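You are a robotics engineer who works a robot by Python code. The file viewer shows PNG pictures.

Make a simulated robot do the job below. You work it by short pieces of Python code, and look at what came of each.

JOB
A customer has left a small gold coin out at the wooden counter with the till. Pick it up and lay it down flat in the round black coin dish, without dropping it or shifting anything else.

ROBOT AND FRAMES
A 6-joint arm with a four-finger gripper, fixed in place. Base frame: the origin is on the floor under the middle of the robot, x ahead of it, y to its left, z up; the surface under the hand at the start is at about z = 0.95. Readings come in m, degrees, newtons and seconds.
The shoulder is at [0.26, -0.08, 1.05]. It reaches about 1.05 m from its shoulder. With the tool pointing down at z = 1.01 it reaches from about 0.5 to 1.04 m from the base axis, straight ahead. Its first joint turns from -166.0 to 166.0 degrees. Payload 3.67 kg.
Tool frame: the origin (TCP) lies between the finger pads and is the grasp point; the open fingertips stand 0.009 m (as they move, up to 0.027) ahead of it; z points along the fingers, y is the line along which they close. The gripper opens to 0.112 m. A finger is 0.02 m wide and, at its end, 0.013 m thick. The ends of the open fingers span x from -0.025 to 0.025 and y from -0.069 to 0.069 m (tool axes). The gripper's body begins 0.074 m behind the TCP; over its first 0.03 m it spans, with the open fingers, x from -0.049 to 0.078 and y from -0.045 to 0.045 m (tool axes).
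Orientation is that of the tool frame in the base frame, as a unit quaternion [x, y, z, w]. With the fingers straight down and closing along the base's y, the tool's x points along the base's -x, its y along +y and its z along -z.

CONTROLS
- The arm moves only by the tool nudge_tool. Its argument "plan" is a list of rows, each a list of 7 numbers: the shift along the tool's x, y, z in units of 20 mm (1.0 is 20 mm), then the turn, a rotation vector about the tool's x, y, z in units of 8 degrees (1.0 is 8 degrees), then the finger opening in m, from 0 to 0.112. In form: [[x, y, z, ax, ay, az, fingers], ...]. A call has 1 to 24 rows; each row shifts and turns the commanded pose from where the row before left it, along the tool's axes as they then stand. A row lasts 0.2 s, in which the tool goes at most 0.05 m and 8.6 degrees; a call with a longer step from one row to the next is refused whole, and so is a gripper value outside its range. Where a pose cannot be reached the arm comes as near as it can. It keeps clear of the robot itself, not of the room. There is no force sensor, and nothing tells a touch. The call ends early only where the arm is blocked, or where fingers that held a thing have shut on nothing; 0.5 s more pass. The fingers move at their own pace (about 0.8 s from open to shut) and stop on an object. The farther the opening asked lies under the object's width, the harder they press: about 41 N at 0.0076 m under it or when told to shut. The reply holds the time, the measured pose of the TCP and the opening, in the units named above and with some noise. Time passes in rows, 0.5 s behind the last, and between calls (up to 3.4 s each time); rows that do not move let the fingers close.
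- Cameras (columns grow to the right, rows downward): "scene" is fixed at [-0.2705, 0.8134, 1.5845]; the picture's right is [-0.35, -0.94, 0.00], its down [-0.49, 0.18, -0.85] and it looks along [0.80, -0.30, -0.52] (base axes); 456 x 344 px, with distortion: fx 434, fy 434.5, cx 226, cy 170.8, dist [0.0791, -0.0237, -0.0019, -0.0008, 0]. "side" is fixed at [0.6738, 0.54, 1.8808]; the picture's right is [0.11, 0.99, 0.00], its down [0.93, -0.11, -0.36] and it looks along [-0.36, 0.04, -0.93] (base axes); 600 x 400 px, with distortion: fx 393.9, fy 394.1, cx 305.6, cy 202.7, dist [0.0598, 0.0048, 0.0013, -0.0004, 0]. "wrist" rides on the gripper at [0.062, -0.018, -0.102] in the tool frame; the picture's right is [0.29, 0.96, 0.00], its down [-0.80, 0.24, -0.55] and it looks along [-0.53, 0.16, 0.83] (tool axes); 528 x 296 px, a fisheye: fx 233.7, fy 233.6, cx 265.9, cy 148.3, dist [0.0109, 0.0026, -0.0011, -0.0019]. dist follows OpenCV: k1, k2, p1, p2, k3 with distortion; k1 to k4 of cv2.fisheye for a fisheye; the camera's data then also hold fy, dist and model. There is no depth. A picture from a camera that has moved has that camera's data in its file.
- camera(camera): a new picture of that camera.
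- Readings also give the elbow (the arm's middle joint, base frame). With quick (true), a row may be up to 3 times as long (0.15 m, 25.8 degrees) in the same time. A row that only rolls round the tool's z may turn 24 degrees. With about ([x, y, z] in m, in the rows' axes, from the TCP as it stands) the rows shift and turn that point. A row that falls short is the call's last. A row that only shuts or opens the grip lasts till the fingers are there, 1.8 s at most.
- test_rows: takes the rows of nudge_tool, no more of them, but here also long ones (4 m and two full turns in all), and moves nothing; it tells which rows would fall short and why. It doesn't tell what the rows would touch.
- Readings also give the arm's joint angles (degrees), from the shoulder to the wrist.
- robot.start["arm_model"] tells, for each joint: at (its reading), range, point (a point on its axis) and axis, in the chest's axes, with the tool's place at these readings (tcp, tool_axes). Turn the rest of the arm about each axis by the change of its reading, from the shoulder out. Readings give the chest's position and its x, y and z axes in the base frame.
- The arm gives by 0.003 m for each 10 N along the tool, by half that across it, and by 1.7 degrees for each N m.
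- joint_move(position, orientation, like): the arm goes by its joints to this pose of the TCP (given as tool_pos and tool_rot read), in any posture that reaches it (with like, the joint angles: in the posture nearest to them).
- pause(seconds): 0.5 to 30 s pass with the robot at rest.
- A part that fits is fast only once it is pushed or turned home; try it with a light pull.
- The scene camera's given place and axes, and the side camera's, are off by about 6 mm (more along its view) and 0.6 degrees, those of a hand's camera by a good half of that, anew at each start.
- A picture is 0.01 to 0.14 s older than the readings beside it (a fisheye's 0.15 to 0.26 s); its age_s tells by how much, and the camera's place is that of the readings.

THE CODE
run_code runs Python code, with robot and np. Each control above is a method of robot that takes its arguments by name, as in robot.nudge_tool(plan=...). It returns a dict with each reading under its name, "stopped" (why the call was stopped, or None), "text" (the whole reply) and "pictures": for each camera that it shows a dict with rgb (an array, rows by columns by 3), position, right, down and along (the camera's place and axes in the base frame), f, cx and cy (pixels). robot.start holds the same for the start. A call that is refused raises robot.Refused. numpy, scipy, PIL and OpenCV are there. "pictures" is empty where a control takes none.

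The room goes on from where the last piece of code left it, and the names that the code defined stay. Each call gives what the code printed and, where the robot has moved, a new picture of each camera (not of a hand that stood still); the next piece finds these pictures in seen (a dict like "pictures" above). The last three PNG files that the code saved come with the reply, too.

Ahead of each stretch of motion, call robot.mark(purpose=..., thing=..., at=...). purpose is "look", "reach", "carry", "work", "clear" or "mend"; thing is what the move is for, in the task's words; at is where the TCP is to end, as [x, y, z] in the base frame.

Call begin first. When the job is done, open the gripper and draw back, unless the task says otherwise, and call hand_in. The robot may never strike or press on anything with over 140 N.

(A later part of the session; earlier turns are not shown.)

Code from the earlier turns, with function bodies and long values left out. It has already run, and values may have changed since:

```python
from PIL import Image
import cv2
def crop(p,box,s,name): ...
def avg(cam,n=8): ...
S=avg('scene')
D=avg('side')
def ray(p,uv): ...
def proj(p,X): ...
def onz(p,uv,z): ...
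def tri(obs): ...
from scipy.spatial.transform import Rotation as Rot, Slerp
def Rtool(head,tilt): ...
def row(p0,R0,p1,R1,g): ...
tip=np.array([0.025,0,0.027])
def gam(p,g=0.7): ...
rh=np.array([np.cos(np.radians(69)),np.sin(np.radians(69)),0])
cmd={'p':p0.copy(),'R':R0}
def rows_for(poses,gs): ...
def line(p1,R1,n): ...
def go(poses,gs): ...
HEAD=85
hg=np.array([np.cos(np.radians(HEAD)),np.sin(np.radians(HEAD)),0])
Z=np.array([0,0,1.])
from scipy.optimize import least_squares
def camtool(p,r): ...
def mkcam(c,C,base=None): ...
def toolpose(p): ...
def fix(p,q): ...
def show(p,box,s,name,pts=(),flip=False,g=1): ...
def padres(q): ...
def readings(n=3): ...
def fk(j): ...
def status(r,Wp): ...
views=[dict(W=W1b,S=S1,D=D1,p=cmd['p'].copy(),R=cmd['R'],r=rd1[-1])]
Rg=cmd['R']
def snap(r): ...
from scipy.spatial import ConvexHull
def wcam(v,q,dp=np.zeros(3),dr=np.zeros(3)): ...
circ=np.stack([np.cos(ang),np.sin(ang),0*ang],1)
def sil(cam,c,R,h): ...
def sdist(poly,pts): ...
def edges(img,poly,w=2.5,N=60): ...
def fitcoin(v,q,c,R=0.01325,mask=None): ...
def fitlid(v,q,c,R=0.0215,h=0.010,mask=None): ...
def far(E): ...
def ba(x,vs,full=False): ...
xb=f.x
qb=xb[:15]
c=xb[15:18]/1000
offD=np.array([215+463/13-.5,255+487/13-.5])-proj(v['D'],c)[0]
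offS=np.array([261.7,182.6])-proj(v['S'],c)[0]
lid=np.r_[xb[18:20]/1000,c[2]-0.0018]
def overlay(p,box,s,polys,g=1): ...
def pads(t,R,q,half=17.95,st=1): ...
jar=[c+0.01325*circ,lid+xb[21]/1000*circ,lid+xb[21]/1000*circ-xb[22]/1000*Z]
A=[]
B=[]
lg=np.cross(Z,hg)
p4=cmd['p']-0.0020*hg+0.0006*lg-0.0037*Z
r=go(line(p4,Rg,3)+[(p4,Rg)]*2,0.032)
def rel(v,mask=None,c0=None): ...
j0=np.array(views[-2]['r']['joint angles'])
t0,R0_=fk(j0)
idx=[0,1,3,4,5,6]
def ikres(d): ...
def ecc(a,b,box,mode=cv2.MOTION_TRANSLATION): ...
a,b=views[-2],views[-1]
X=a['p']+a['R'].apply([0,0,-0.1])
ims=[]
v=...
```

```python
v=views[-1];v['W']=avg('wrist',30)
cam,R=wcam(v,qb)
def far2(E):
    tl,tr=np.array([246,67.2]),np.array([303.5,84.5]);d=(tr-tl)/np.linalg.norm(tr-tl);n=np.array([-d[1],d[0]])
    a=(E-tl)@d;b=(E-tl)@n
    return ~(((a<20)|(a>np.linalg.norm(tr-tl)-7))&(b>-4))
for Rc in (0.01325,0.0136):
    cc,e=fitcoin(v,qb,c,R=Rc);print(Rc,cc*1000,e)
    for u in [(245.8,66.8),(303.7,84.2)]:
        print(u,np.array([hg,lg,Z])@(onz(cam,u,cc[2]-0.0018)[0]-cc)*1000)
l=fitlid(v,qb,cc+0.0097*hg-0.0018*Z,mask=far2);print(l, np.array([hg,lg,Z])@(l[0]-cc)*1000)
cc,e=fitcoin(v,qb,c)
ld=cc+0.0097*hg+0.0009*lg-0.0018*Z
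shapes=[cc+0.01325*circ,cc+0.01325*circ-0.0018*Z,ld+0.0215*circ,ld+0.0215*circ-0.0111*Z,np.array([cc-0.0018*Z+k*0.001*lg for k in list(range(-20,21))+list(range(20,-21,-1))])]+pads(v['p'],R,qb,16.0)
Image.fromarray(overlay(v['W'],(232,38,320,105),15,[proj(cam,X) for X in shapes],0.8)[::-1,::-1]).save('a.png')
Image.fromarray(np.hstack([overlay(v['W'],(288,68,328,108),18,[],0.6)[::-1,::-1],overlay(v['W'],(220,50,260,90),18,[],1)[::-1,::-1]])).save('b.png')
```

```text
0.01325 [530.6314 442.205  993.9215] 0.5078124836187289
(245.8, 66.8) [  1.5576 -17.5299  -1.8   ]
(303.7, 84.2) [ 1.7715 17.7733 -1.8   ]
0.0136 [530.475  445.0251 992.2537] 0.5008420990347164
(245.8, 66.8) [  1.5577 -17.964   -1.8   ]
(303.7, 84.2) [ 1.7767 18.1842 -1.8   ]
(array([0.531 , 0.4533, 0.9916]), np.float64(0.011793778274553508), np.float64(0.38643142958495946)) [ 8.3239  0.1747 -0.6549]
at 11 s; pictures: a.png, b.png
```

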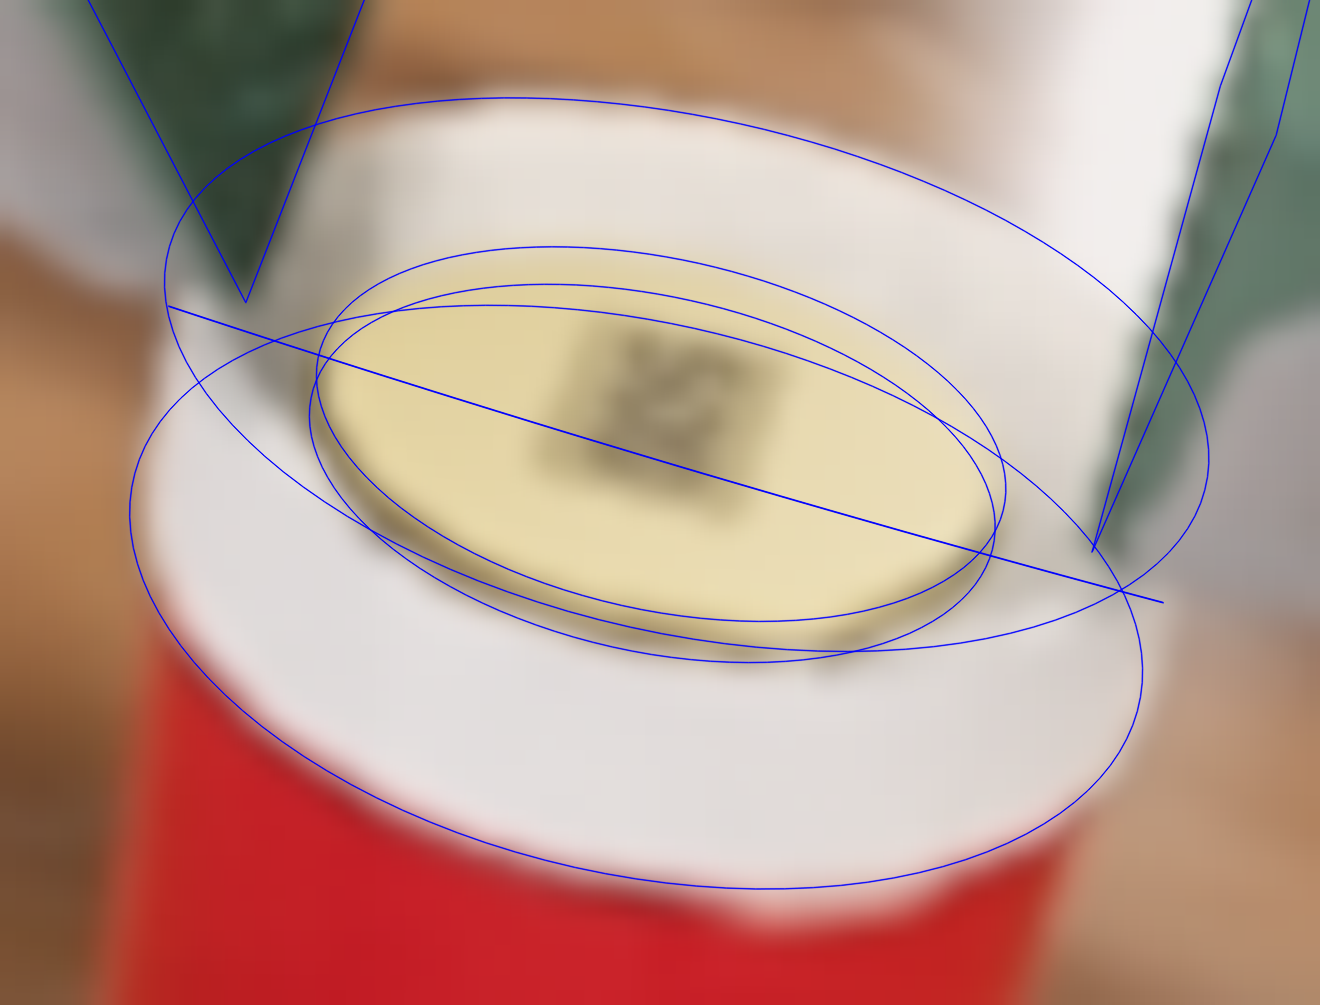

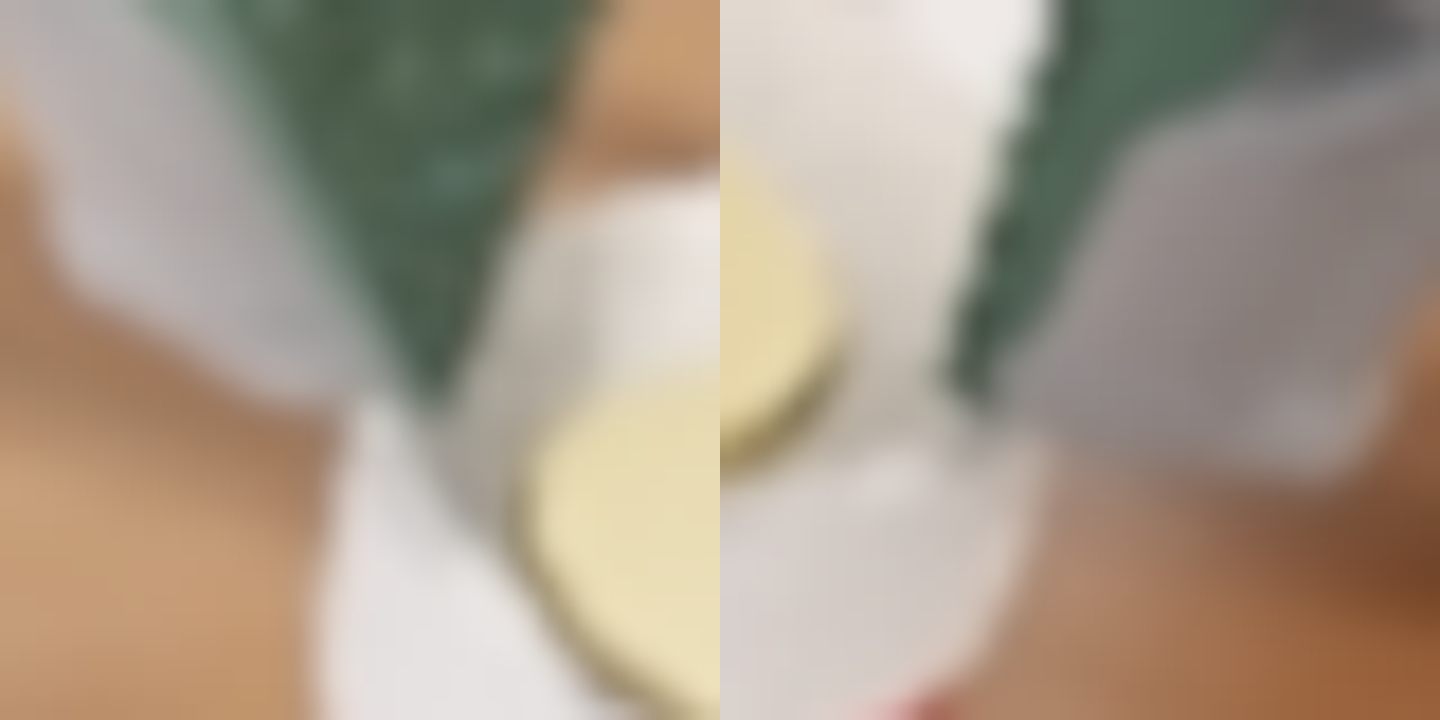

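```python
pa=cmd['p'].copy()
p5=pa-0.0012*hg+0.0012*Z
robot.mark(purpose='reach',thing='gold coin',at=p5.tolist())
poses=[(pa+0.0026*Z,Rg),(pa+0.003*Z-0.0012*hg,Rg),(p5+0.0008*Z,Rg),(p5,Rg),(p5,Rg),(p5,Rg),(p5,Rg)]
r=go(poses,[0.032]*5+[0.024]*2)
v=snap(r);rel(v)
show(v['W'],(225,35,325,120),11,'a.png',flip=True);show(v['S'],(235,155,285,210),18,'b.png');show(v['D'],(230,265,280,315),20,'c.png')
```

```text
clock: 13.4
tool_pos: [0.5291, 0.4373, 1.0332]
tool_rot: [-0.627, 0.683, 0.252, 0.277]
finger_gap: 0.0265
joint angles: [-59.2, 14.8, 0.0, 112.8, 58.2, 20.7, -75.8]
elbow: [0.3366, 0.048, 1.4509]
joints allow a turn about the tool's z of: [250.0, -90.0]
chest position: [0.2608, 0.0012, 1.0488]
chest axes: [[1.0, 0.0, -0.0011], [0.0, 1.0, -0.0004], [0.0011, 0.0004, 1.0]]
stopped None err mm [-1.2733 -2.1453  1.4359] deg [-0.0577  0.0327  0.0111]
read [-1.2733 -2.1453  1.4359] [-0.0577  0.0327  0.0111]
cam [-0.7458 -0.1641  2.3058] [-0.0816 -0.0978  0.011 ]
fk [-2.9111 -2.7286  5.5362] [ 0.0133 -0.128  -0.0712]
tip-coin bottom [-3.6635 -0.0719  2.5584] perp 0.38385424518880007 coin [530.7922 444.0065 994.2541] 0.6278901311159367
at 13 s; pictures: scene, wrist, side, a.png, b.png, c.png
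```

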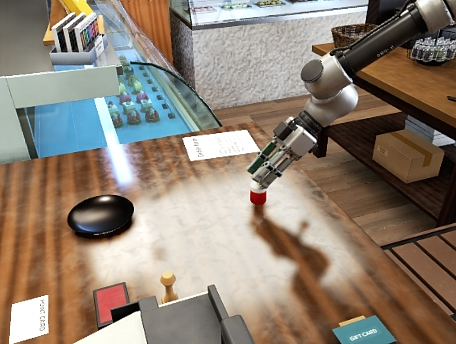

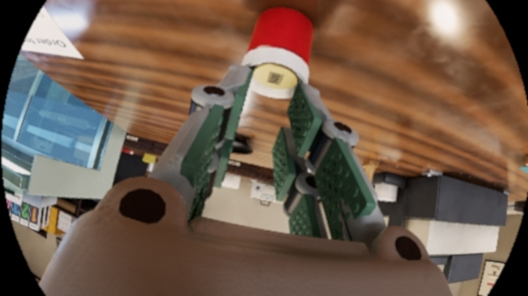

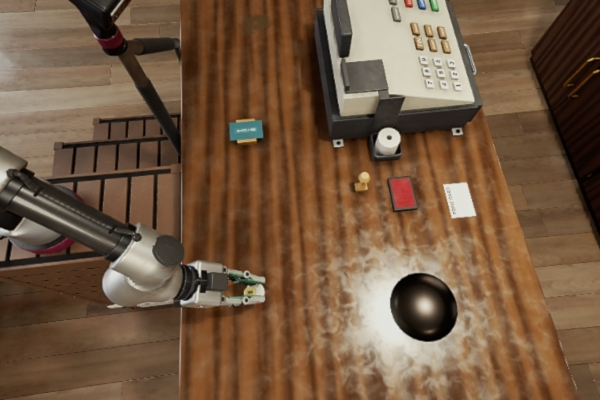

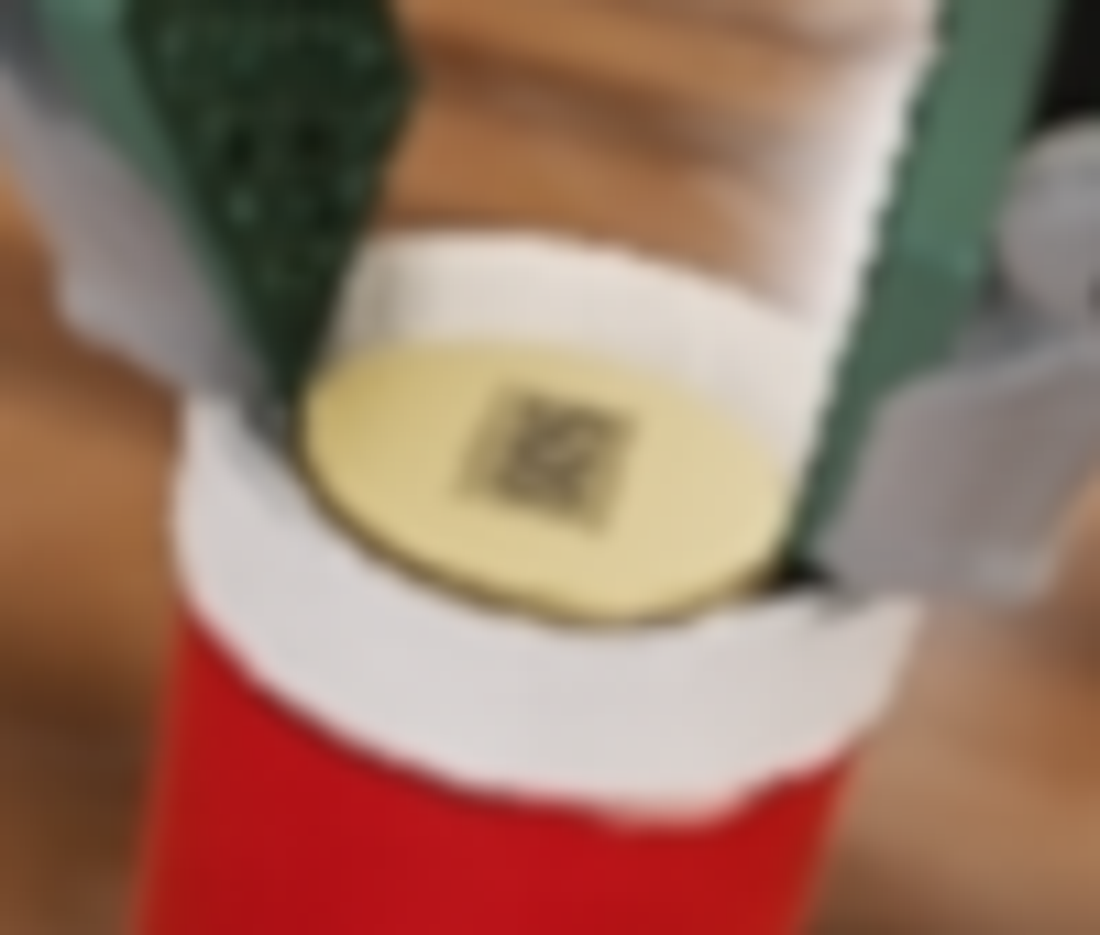

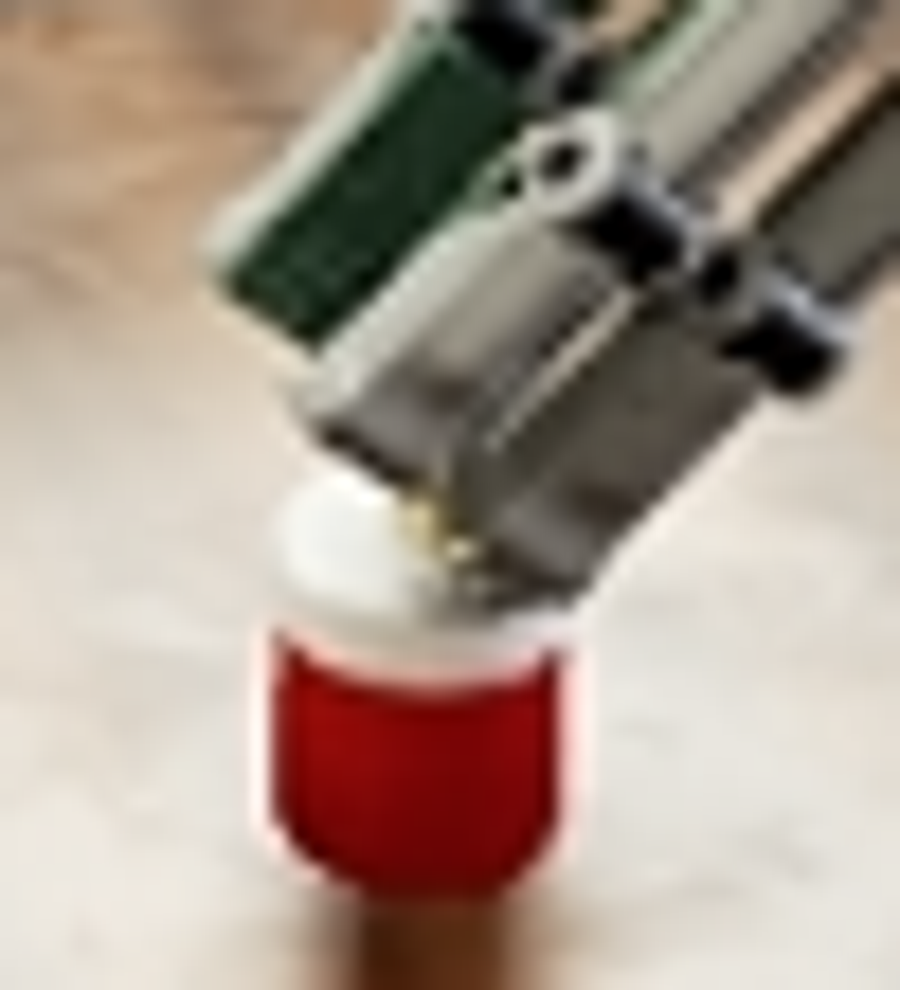

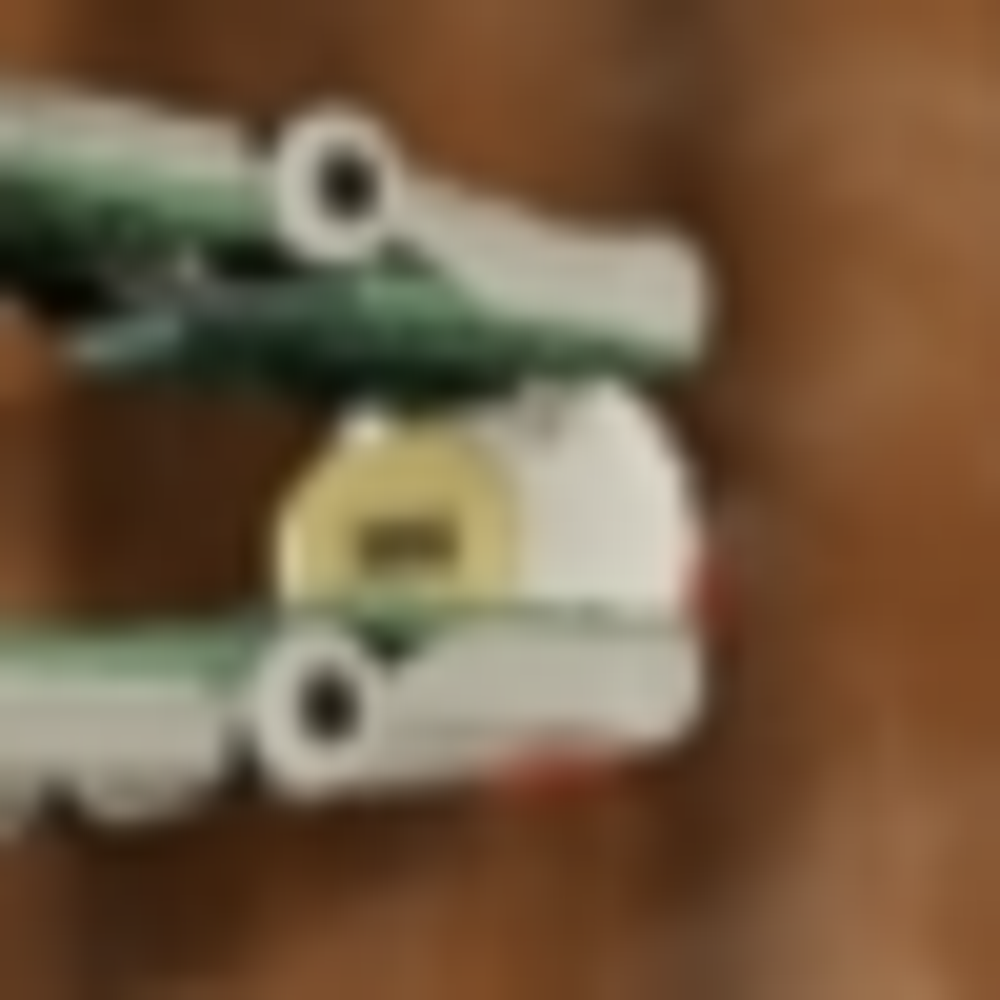

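```python
p6=cmd['p']+0.010*Z
robot.mark(purpose='carry',thing='gold coin',at=p6.tolist())
r=go(line(p6,Rg,4)+[(p6,Rg)],0.024)
v=snap(r)
print('coin shift in hand',ecc(views[-2]['W'],v['W'],(262,68,288,88)),'jar',ecc(S,v['S'],(246,192,270,208)))
show(v['W'],(225,25,325,110),11,'a.png',flip=True);show(v['S'],(235,155,285,210),18,'b.png')
```

```text
clock: 14.4
tool_pos: [0.5285, 0.4384, 1.0432]
tool_rot: [-0.627, 0.683, 0.252, 0.277]
finger_gap: 0.0265
joint angles: [-59.7, 13.8, 0.0, 112.5, 55.1, 21.0, -72.2]
elbow: [0.3294, 0.0405, 1.4529]
joints allow a turn about the tool's z of: [240.0, -100.0]
chest position: [0.2609, 0.0013, 1.0487]
chest axes: [[1.0, 0.0, -0.0013], [0.0, 1.0, -0.0006], [0.0013, 0.0006, 1.0]]
stopped None err mm [-1.8733 -1.0453  1.4359] deg [-0.0577  0.0327  0.0111]
read [-1.8733 -1.0453  1.4359] [-0.0577  0.0327  0.0111]
cam [-1.8792 -0.6444  1.7323] [-0.1321  0.0395 -0.0231]
fk [-3.1677 -2.3279  6.3492] [ 0.0885 -0.1597 -0.1135]
coin shift in hand (0.907, array([ 0.1324, -0.5365])) jar (0.997, array([0.2748, 0.1405]))
at 14 s; pictures: scene, wrist, side, a.png, b.png
```

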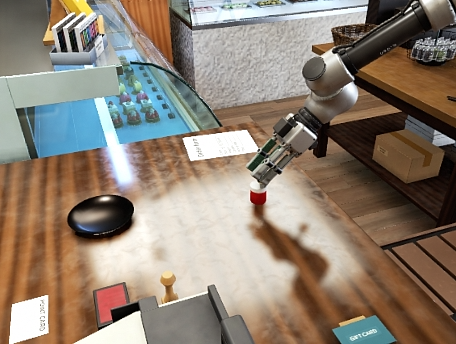

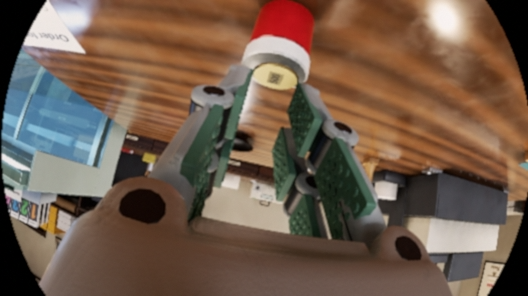

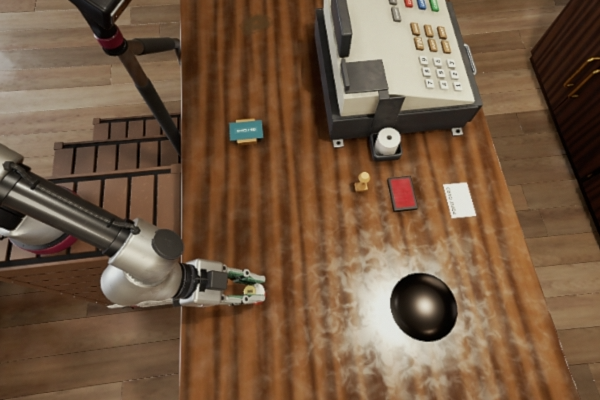

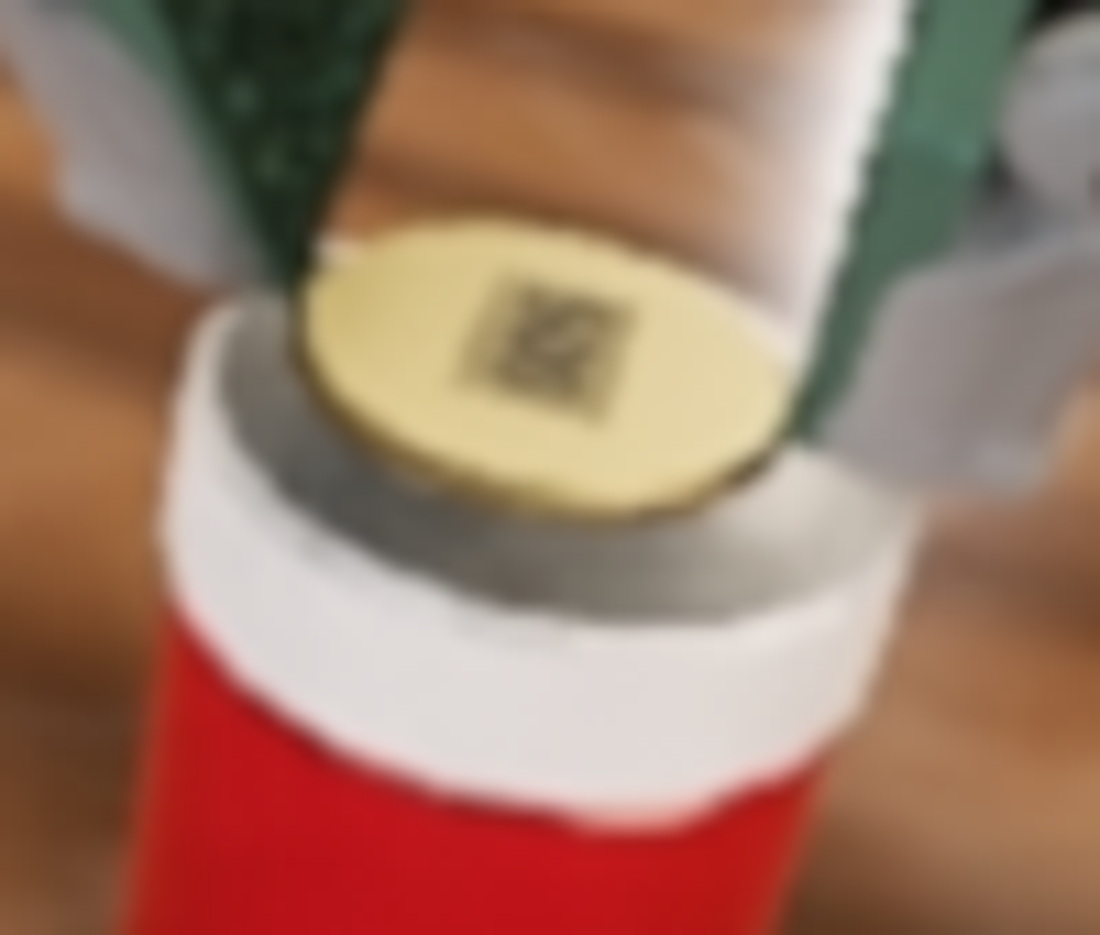

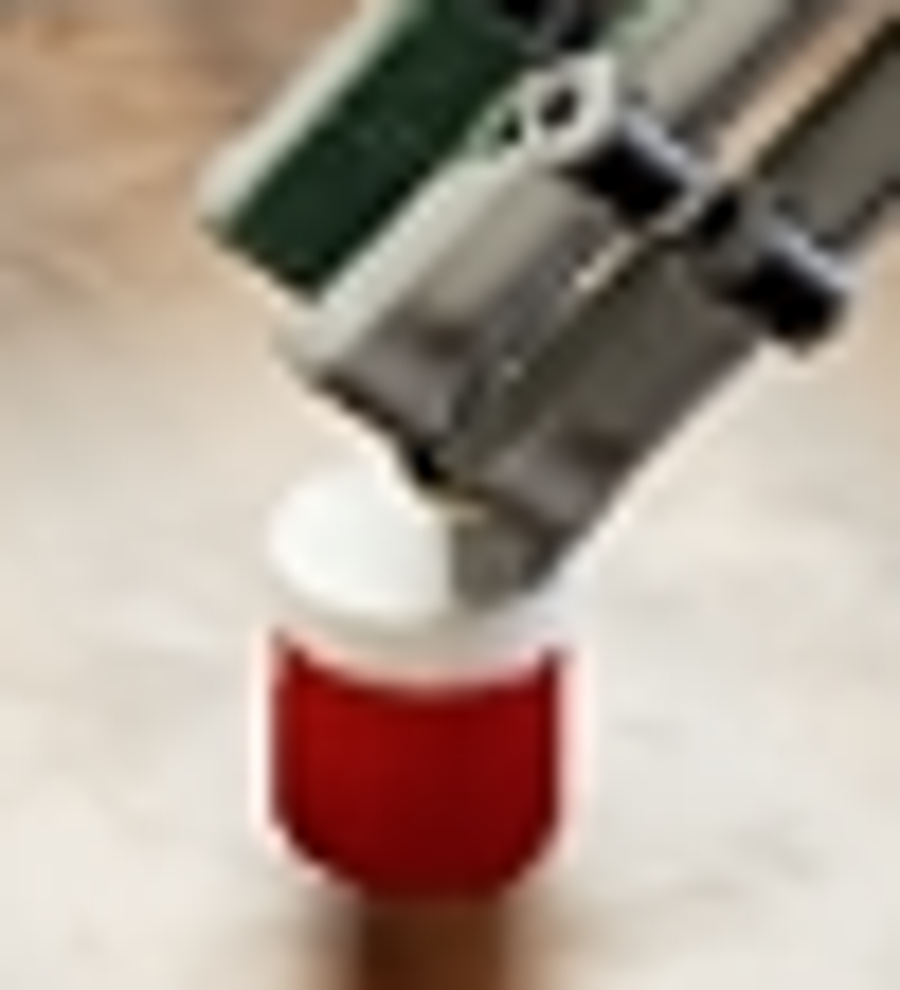

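```python
def adj(p,x):
    C=Rot.from_matrix(np.stack([p['right'],p['down'],p['along']],1));return mkcam(p['position']+C.apply(x[:3])/1000,C*Rot.from_rotvec(np.radians(x[3:6])),p)
def ell(cam,c_,R_): u=proj(cam,c_+R_*circ);return u[ConvexHull(u).vertices]
dD=onz(D,(423.4,306.9),0.966)[0];dS=onz(S,(100.2,214.3),0.966)[0]
ED=edges(D['f32'].mean(2),ell(D,dD,0.0725),4);ES=edges(S['f32'].mean(2),ell(S,dS,0.0725),4);ES=ES[(ES[:,1]-214.3)+0.25*(ES[:,0]-100.2)<6]
cg=np.array([0.5312,0.4410,0.9972])
def dres(x):
    s,d=adj(S,x[:6]),adj(D,x[6:12]);dc=x[12:15]/1000;R_=x[15]/1000
    T0=views[0]['p']
    return np.r_[x[:3]/[4,4,8],x[3:6]/.5,x[6:9]/[4,4,8],x[9:12]/.5,(proj(s,cg)[0]-[261.7,182.6])/.4,(proj(d,cg)[0]-[250.0,292.0])/.4,
      (proj(s,T0)[0]-proj(S,T0)[0]-offS-[-.7,0.1])/.5,(proj(d,T0)[0]-proj(D,T0)[0]-offD-[.4,-.3])/.5,
      sdist(ell(d,dc,R_),ED)/1,sdist(ell(s,dc,R_),ES)/1,(x[14]-968)/5]
f=least_squares(dres,np.r_[np.zeros(12),600,815,966,72]);print(f.x,np.sqrt(np.diag(np.linalg.inv(f.jac.T@f.jac)))[12:])
xd=f.x;dish=xd[12:15]/1000;Rd=xd[15]/1000;Sc,Dc=adj(S,xd[:6]),adj(D,xd[6:12])
A=[]
for v in (views[0],views[1],views[2]):
    cam,_=wcam(v,qb);u=proj(cam,dish)[0].astype(int)
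    A.append(overlay(v['W'],(u[0]-35,u[1]-22,u[0]+45,u[1]+22),8,[proj(cam,dish+Rd*circ)],0.7)[::-1,::-1])
Image.fromarray(np.vstack(A)).save('a.png')
cam,_=wcam(views[2],qb)
Image.fromarray(overlay(views[2]['W'],(232,0,332,100),9,[proj(cam,np.r_[lid[:2],z]+0.02*circ) for z in (0.95,)],0.7)[::-1,::-1]).save('b.png')
print(np.linalg.norm(dish[:2]-[0.26,-0.08]),np.degrees(np.arctan2(dish[1]+.08,dish[0]-.26)))
Rp=Rot.from_euler('z',69-HEAD,degrees=True)*Rg
for off in (0,0.005,0.01,0.015):
    for z in (0.953,0.99):
        print(off,z,robot.test_rows(plan=rows_for([(np.r_[dish[:2],z]-off*rh-Rp.apply(tip),Rp)],[0.024]))['text'])
```

```text
[ -2.8832   2.5337  -0.4521  -0.4391  -0.7093   0.4581   1.3769   0.9694
   3.3417  -0.0303   0.2606  -0.4389 596.6718 821.8691 962.3931  74.4426] [3.0209 2.1404 3.0854 0.4968]
0.9626607273945788 69.52917011704737
0 0.953 every row is in reach
0 0.99 every row is in reach
0.005 0.953 every row is in reach
0.005 0.99 every row is in reach
0.01 0.953 every row is in reach
0.01 0.99 every row is in reach
0.015 0.953 every row is in reach
0.015 0.99 every row is in reach
at 14 s; pictures: scene, wrist, side, a.png, b.png
```

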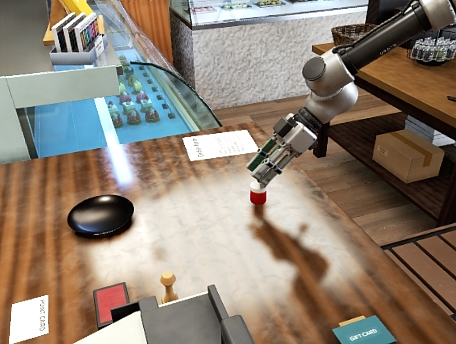

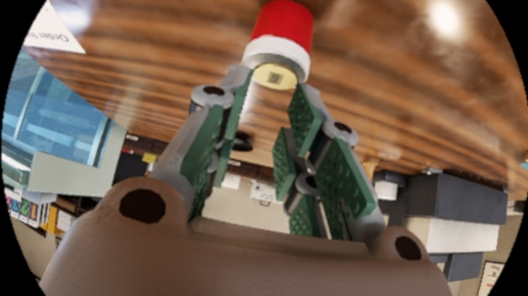

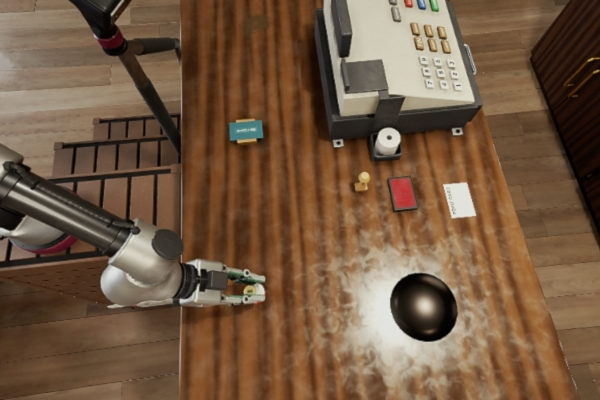

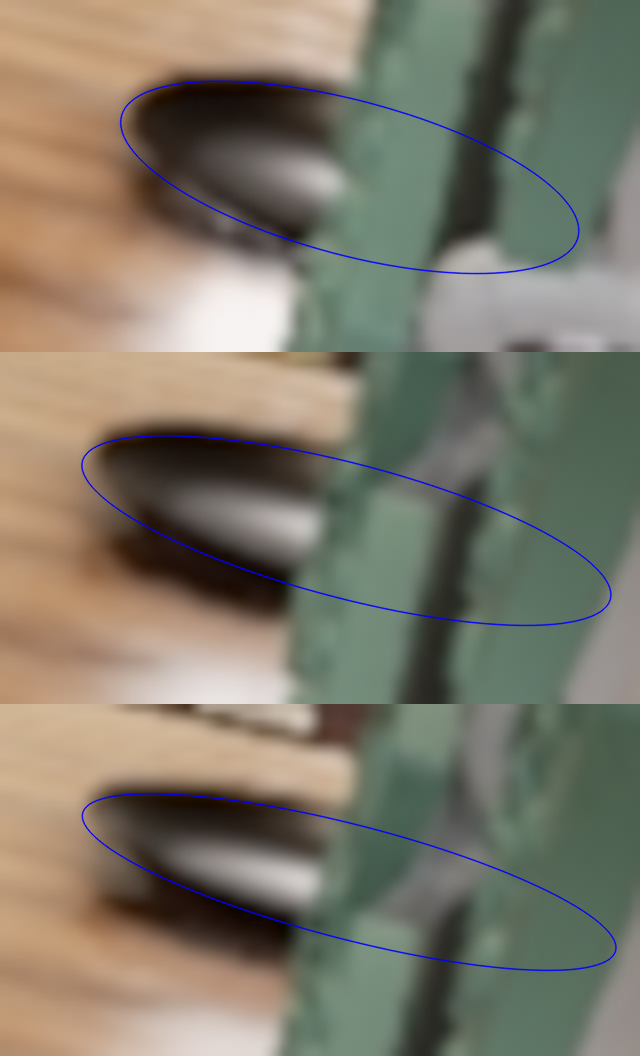

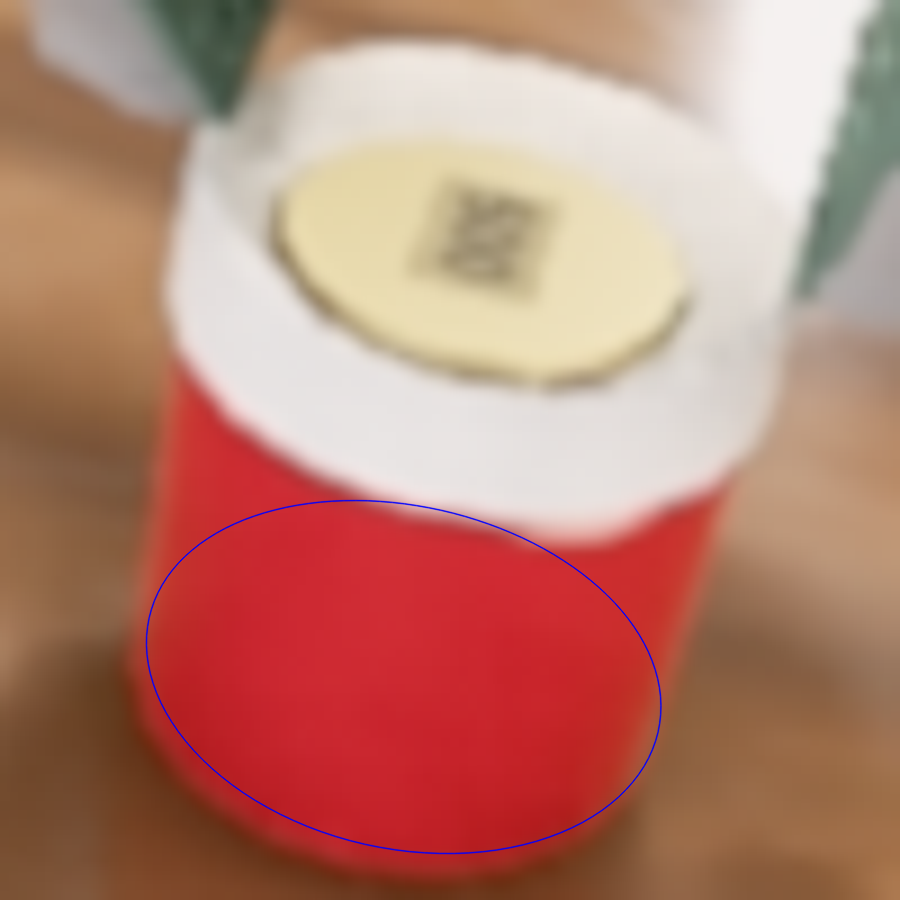

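```python
a0=cmd['p']+Rg.apply(tip);a3=np.array([0.598,0.821,0.971])-0.007*rh
a1=a0+0.045*Z+0.03*hg;a2=a3+0.055*Z-0.07*rh
sl=Slerp([0,1],Rot.concatenate([Rg,Rp]));poses=[];n=20
for i in range(1,n+1):
    t=i/n;s=0.5*t+0.5*t*t*(3-2*t)
    b=(1-s)**3*a0+3*s*(1-s)**2*a1+3*s*s*(1-s)*a2+s**3*a3;R=sl(s*s*(3-2*s));poses.append((b-R.apply(tip),R))
print(np.linalg.norm(np.diff([p for p,_ in poses],axis=0),axis=1).max())
robot.mark(purpose='carry',thing='gold coin',at=poses[-1][0].tolist())
r=go(poses+[poses[-1]]*2,0.024)
v=snap(r)
cam,R=wcam(v,qb)
Image.fromarray(overlay(v['W'],(130,0,420,170),4,[proj(cam,dish+Rd*circ)],0.7)[::-1,::-1]).save('a.png')
show(v['S'],(55,150,185,250),8,'b.png',g=.7);show(v['D'],(358,252,468,352),9,'c.png',g=.7)
```

```text
0.031222570311637502
clock: 19.6
tool_pos: [0.5946, 0.8142, 1.0087]
tool_rot: [-0.528, 0.763, 0.21, 0.307]
finger_gap: 0.0265
joint angles: [-74.6, 67.0, 0.0, 29.6, -6.2, 39.7, 8.5]
elbow: [0.3657, 0.3097, 1.1786]
joints allow a turn about the tool's z of: [160.0, -180.0]
chest position: [0.2613, 0.0023, 1.0497]
chest axes: [[1.0, 0.0, -0.0013], [0.0, 1.0, -0.0019], [0.0013, 0.0019, 1.0]]
stopped None err mm [-0.4732  0.4155  0.9119] deg [-0.2051  0.3311 -0.1928]
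read [-0.4732  0.4155  0.9119] [-0.2051  0.3311 -0.1928]
cam [ 0.2514 -0.2255  2.6263] [-0.1897  0.076  -0.1189]
fk [-2.015  -2.9761  6.887 ] [-0.081  -0.0571 -0.1665]
at 20 s; pictures: scene, wrist, side, a.png, b.png, c.png
```

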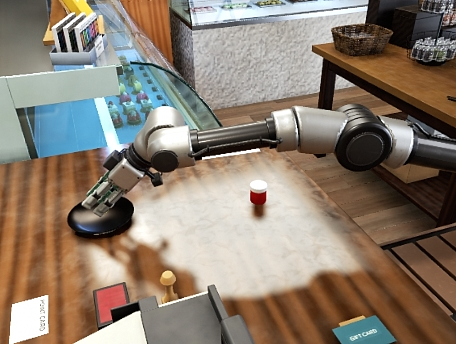

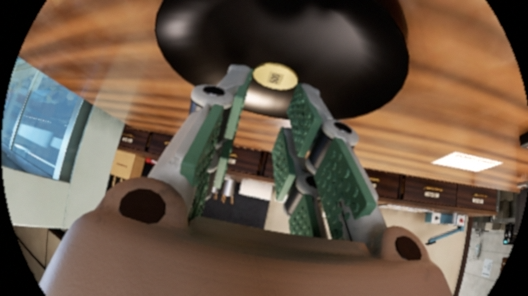

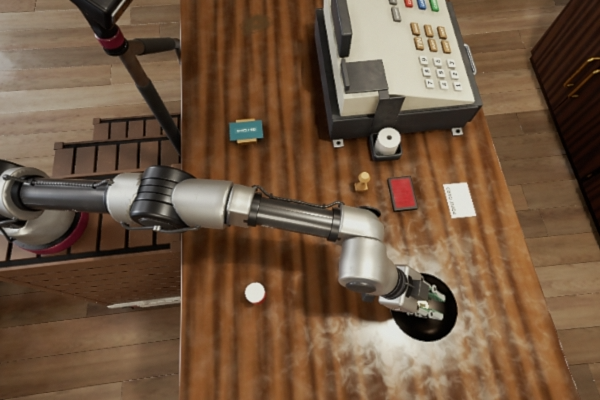

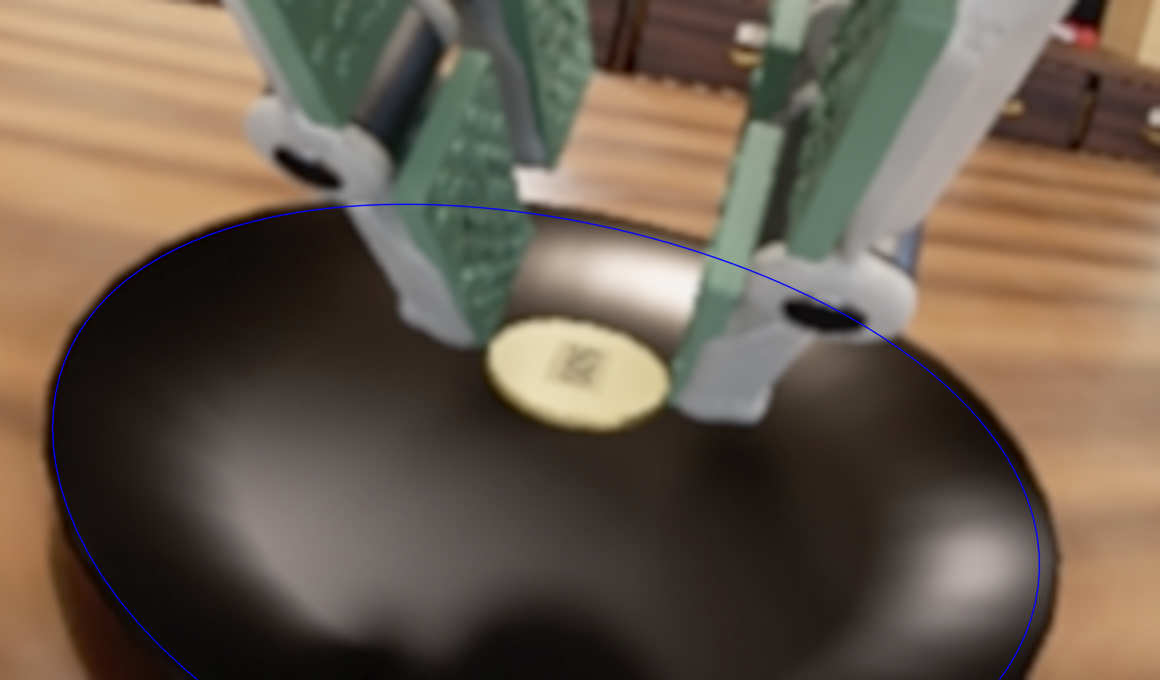

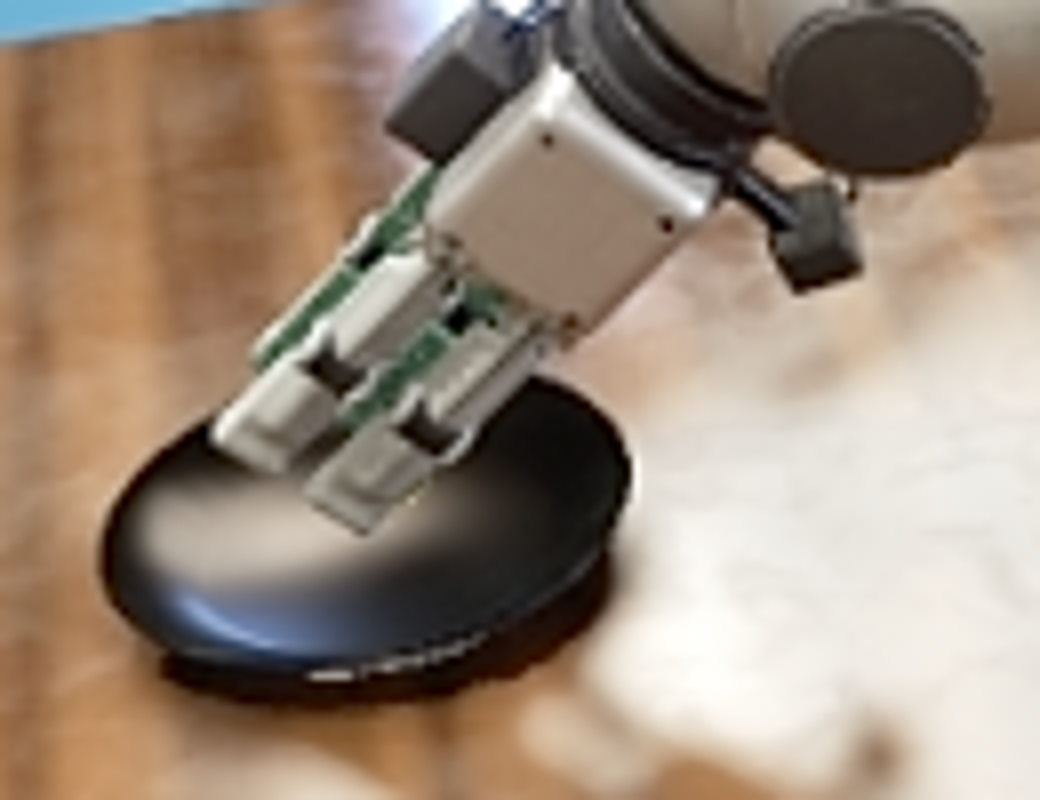

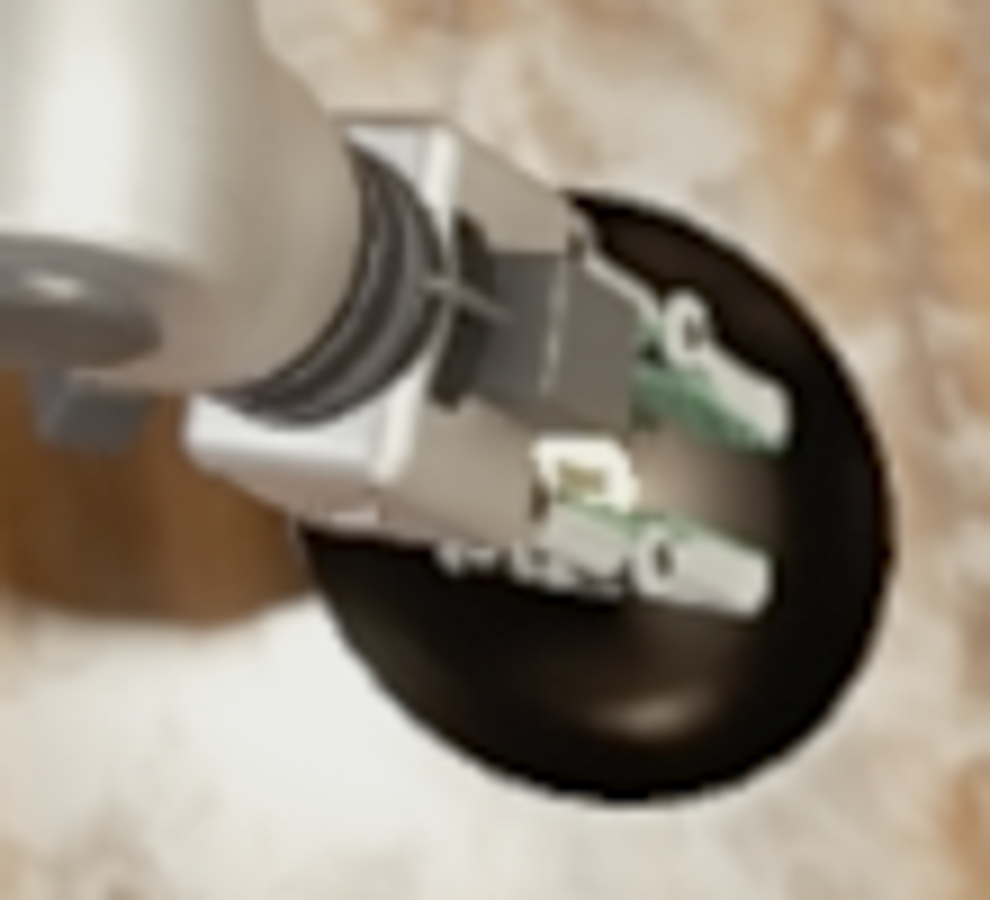

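```python
def fitrim(v,c0):
    cam,R=wcam(v,qb)
    for w in (7,3):
        E=edges(v['W']['f32'][...,0],ell(cam,c0,0.075),w,120)
        E=E[(E[:,1]>4)&((E[:,0]<188)|((E[:,0]>338)&(E[:,1]>55)))]
        f=least_squares(lambda x:sdist(ell(cam,x/1000,0.075),E),c0*1000,loss='soft_l1',f_scale=.3);c0=f.x/1000
    tp=v['p']+R.apply(tip);print('rim',c0*1000,f.fun.std(),'tip',tp*1000,'tip-rim',np.array([rh,np.cross(Z,rh),Z])@(tp-c0)*1000);return c0
v=views[-1];dc=fitrim(v,dish);cam,R=wcam(v,qb)
Image.fromarray(overlay(v['W'],(370,0,430,75),14,[proj(cam,dc+0.075*circ-k*Z) for k in (0,0.02,0.03,0.04)],0.8)[::-1,::-1]).save('a.png')
cam2,_=wcam(views[2],qb)
Image.fromarray(overlay(views[2]['W'],(250,0,330,40),12,[proj(cam2,np.array([0.5313,0.4505,z])+0.0207*circ) for z in (0.944,0.948,0.952)],0.7)[::-1,::-1]).save('b.png')
pc=[(443.0,183.7),(465.9,181.8),(475.7,215.7),(451.0,217.8)]
Image.fromarray(overlay(v['W'],(425,140,510,185),12,[proj(cam,onz(Dc,pc,z)) for z in (0.945,0.955)],1)[::-1,::-1]).save('c.png')
```

```text
rim [597.2763 819.7931 964.9282] 0.32059008164759656 tip [595.4978 814.6344 971.0036] tip-rim [-5.4534 -0.1883  6.0754]
at 20 s; pictures: a.png, b.png, c.png
```

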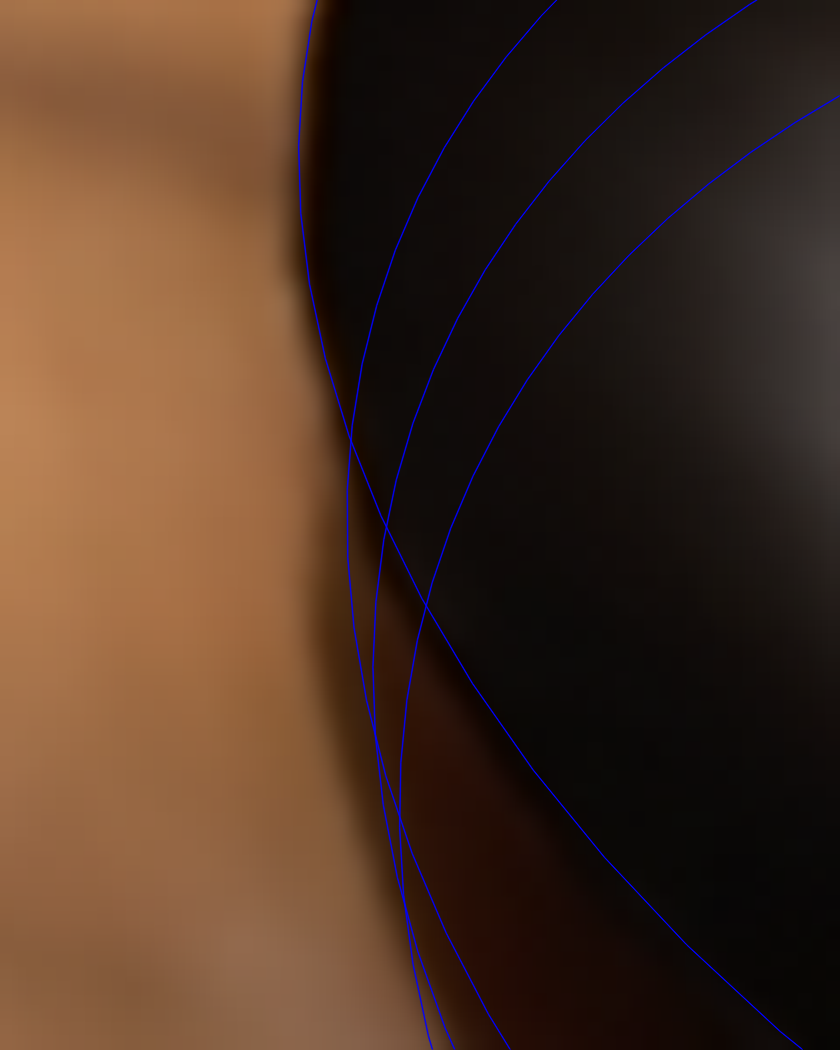

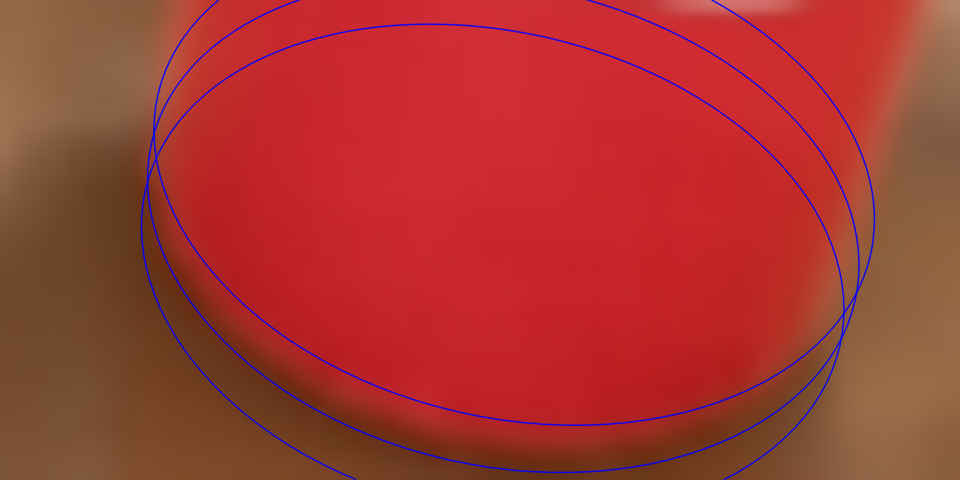

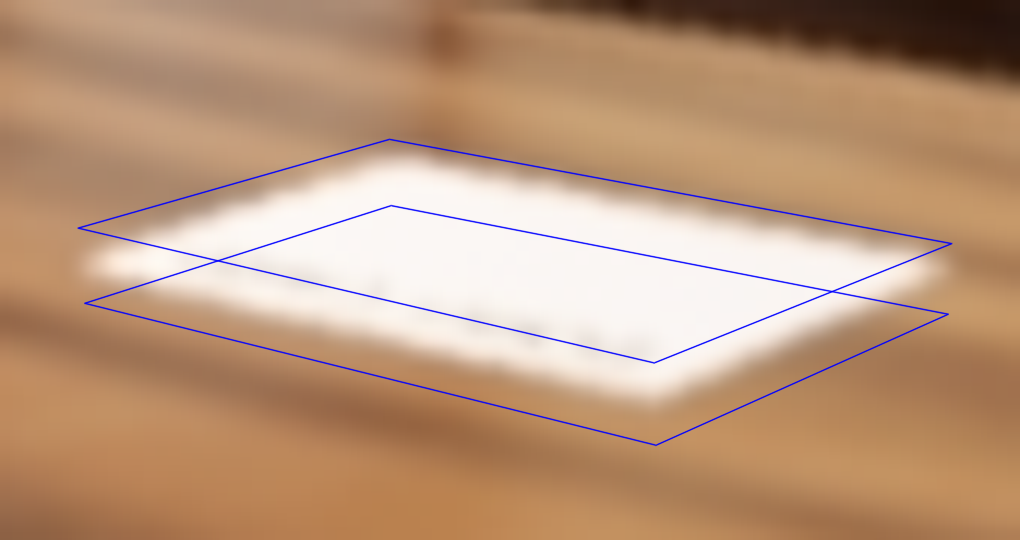

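```python
p8=cmd['p']+0.003*rh-0.0172*Z
robot.mark(purpose='carry',thing='gold coin',at=p8.tolist())
r=go(line(p8,Rp,6)+[(p8,Rp)]*2,0.024)
v=snap(r);dc2=fitrim(v,dc)
show(v['W'],(205,15,345,125),8,'a.png',flip=True,g=.6)
show(v['S'],(55,150,185,250),8,'b.png',g=.7)
```

```text
clock: 21.3
tool_pos: [0.5948, 0.8172, 0.9922]
tool_rot: [-0.528, 0.763, 0.21, 0.307]
finger_gap: 0.0265
joint angles: [-74.6, 68.0, 0.0, 30.3, -6.4, 38.1, 8.8]
elbow: [0.368, 0.3114, 1.1725]
joints allow a turn about the tool's z of: [160.0, -180.0]
chest position: [0.2613, 0.0023, 1.0497]
chest axes: [[1.0, 0.0, -0.0013], [0.0, 1.0, -0.0019], [0.0013, 0.0019, 1.0]]
stopped None err mm [-1.3483  0.6147  1.6119] deg [-0.2051  0.3311 -0.1928]
read [-1.3483  0.6147  1.6119] [-0.2051  0.3311 -0.1928]
cam [-0.9087 -1.0317  1.8815] [-0.3082  0.205  -0.1687]
fk [-2.6434 -3.9047  5.7135] [-0.0866  0.0346 -0.1393]
rim [597.6098 820.6135 964.7294] 0.7892042854140547 tip [596.5729 817.4352 953.8036] tip-rim [ -3.3388  -0.1709 -10.9258]
at 21 s; pictures: scene, wrist, side, a.png, b.png
```

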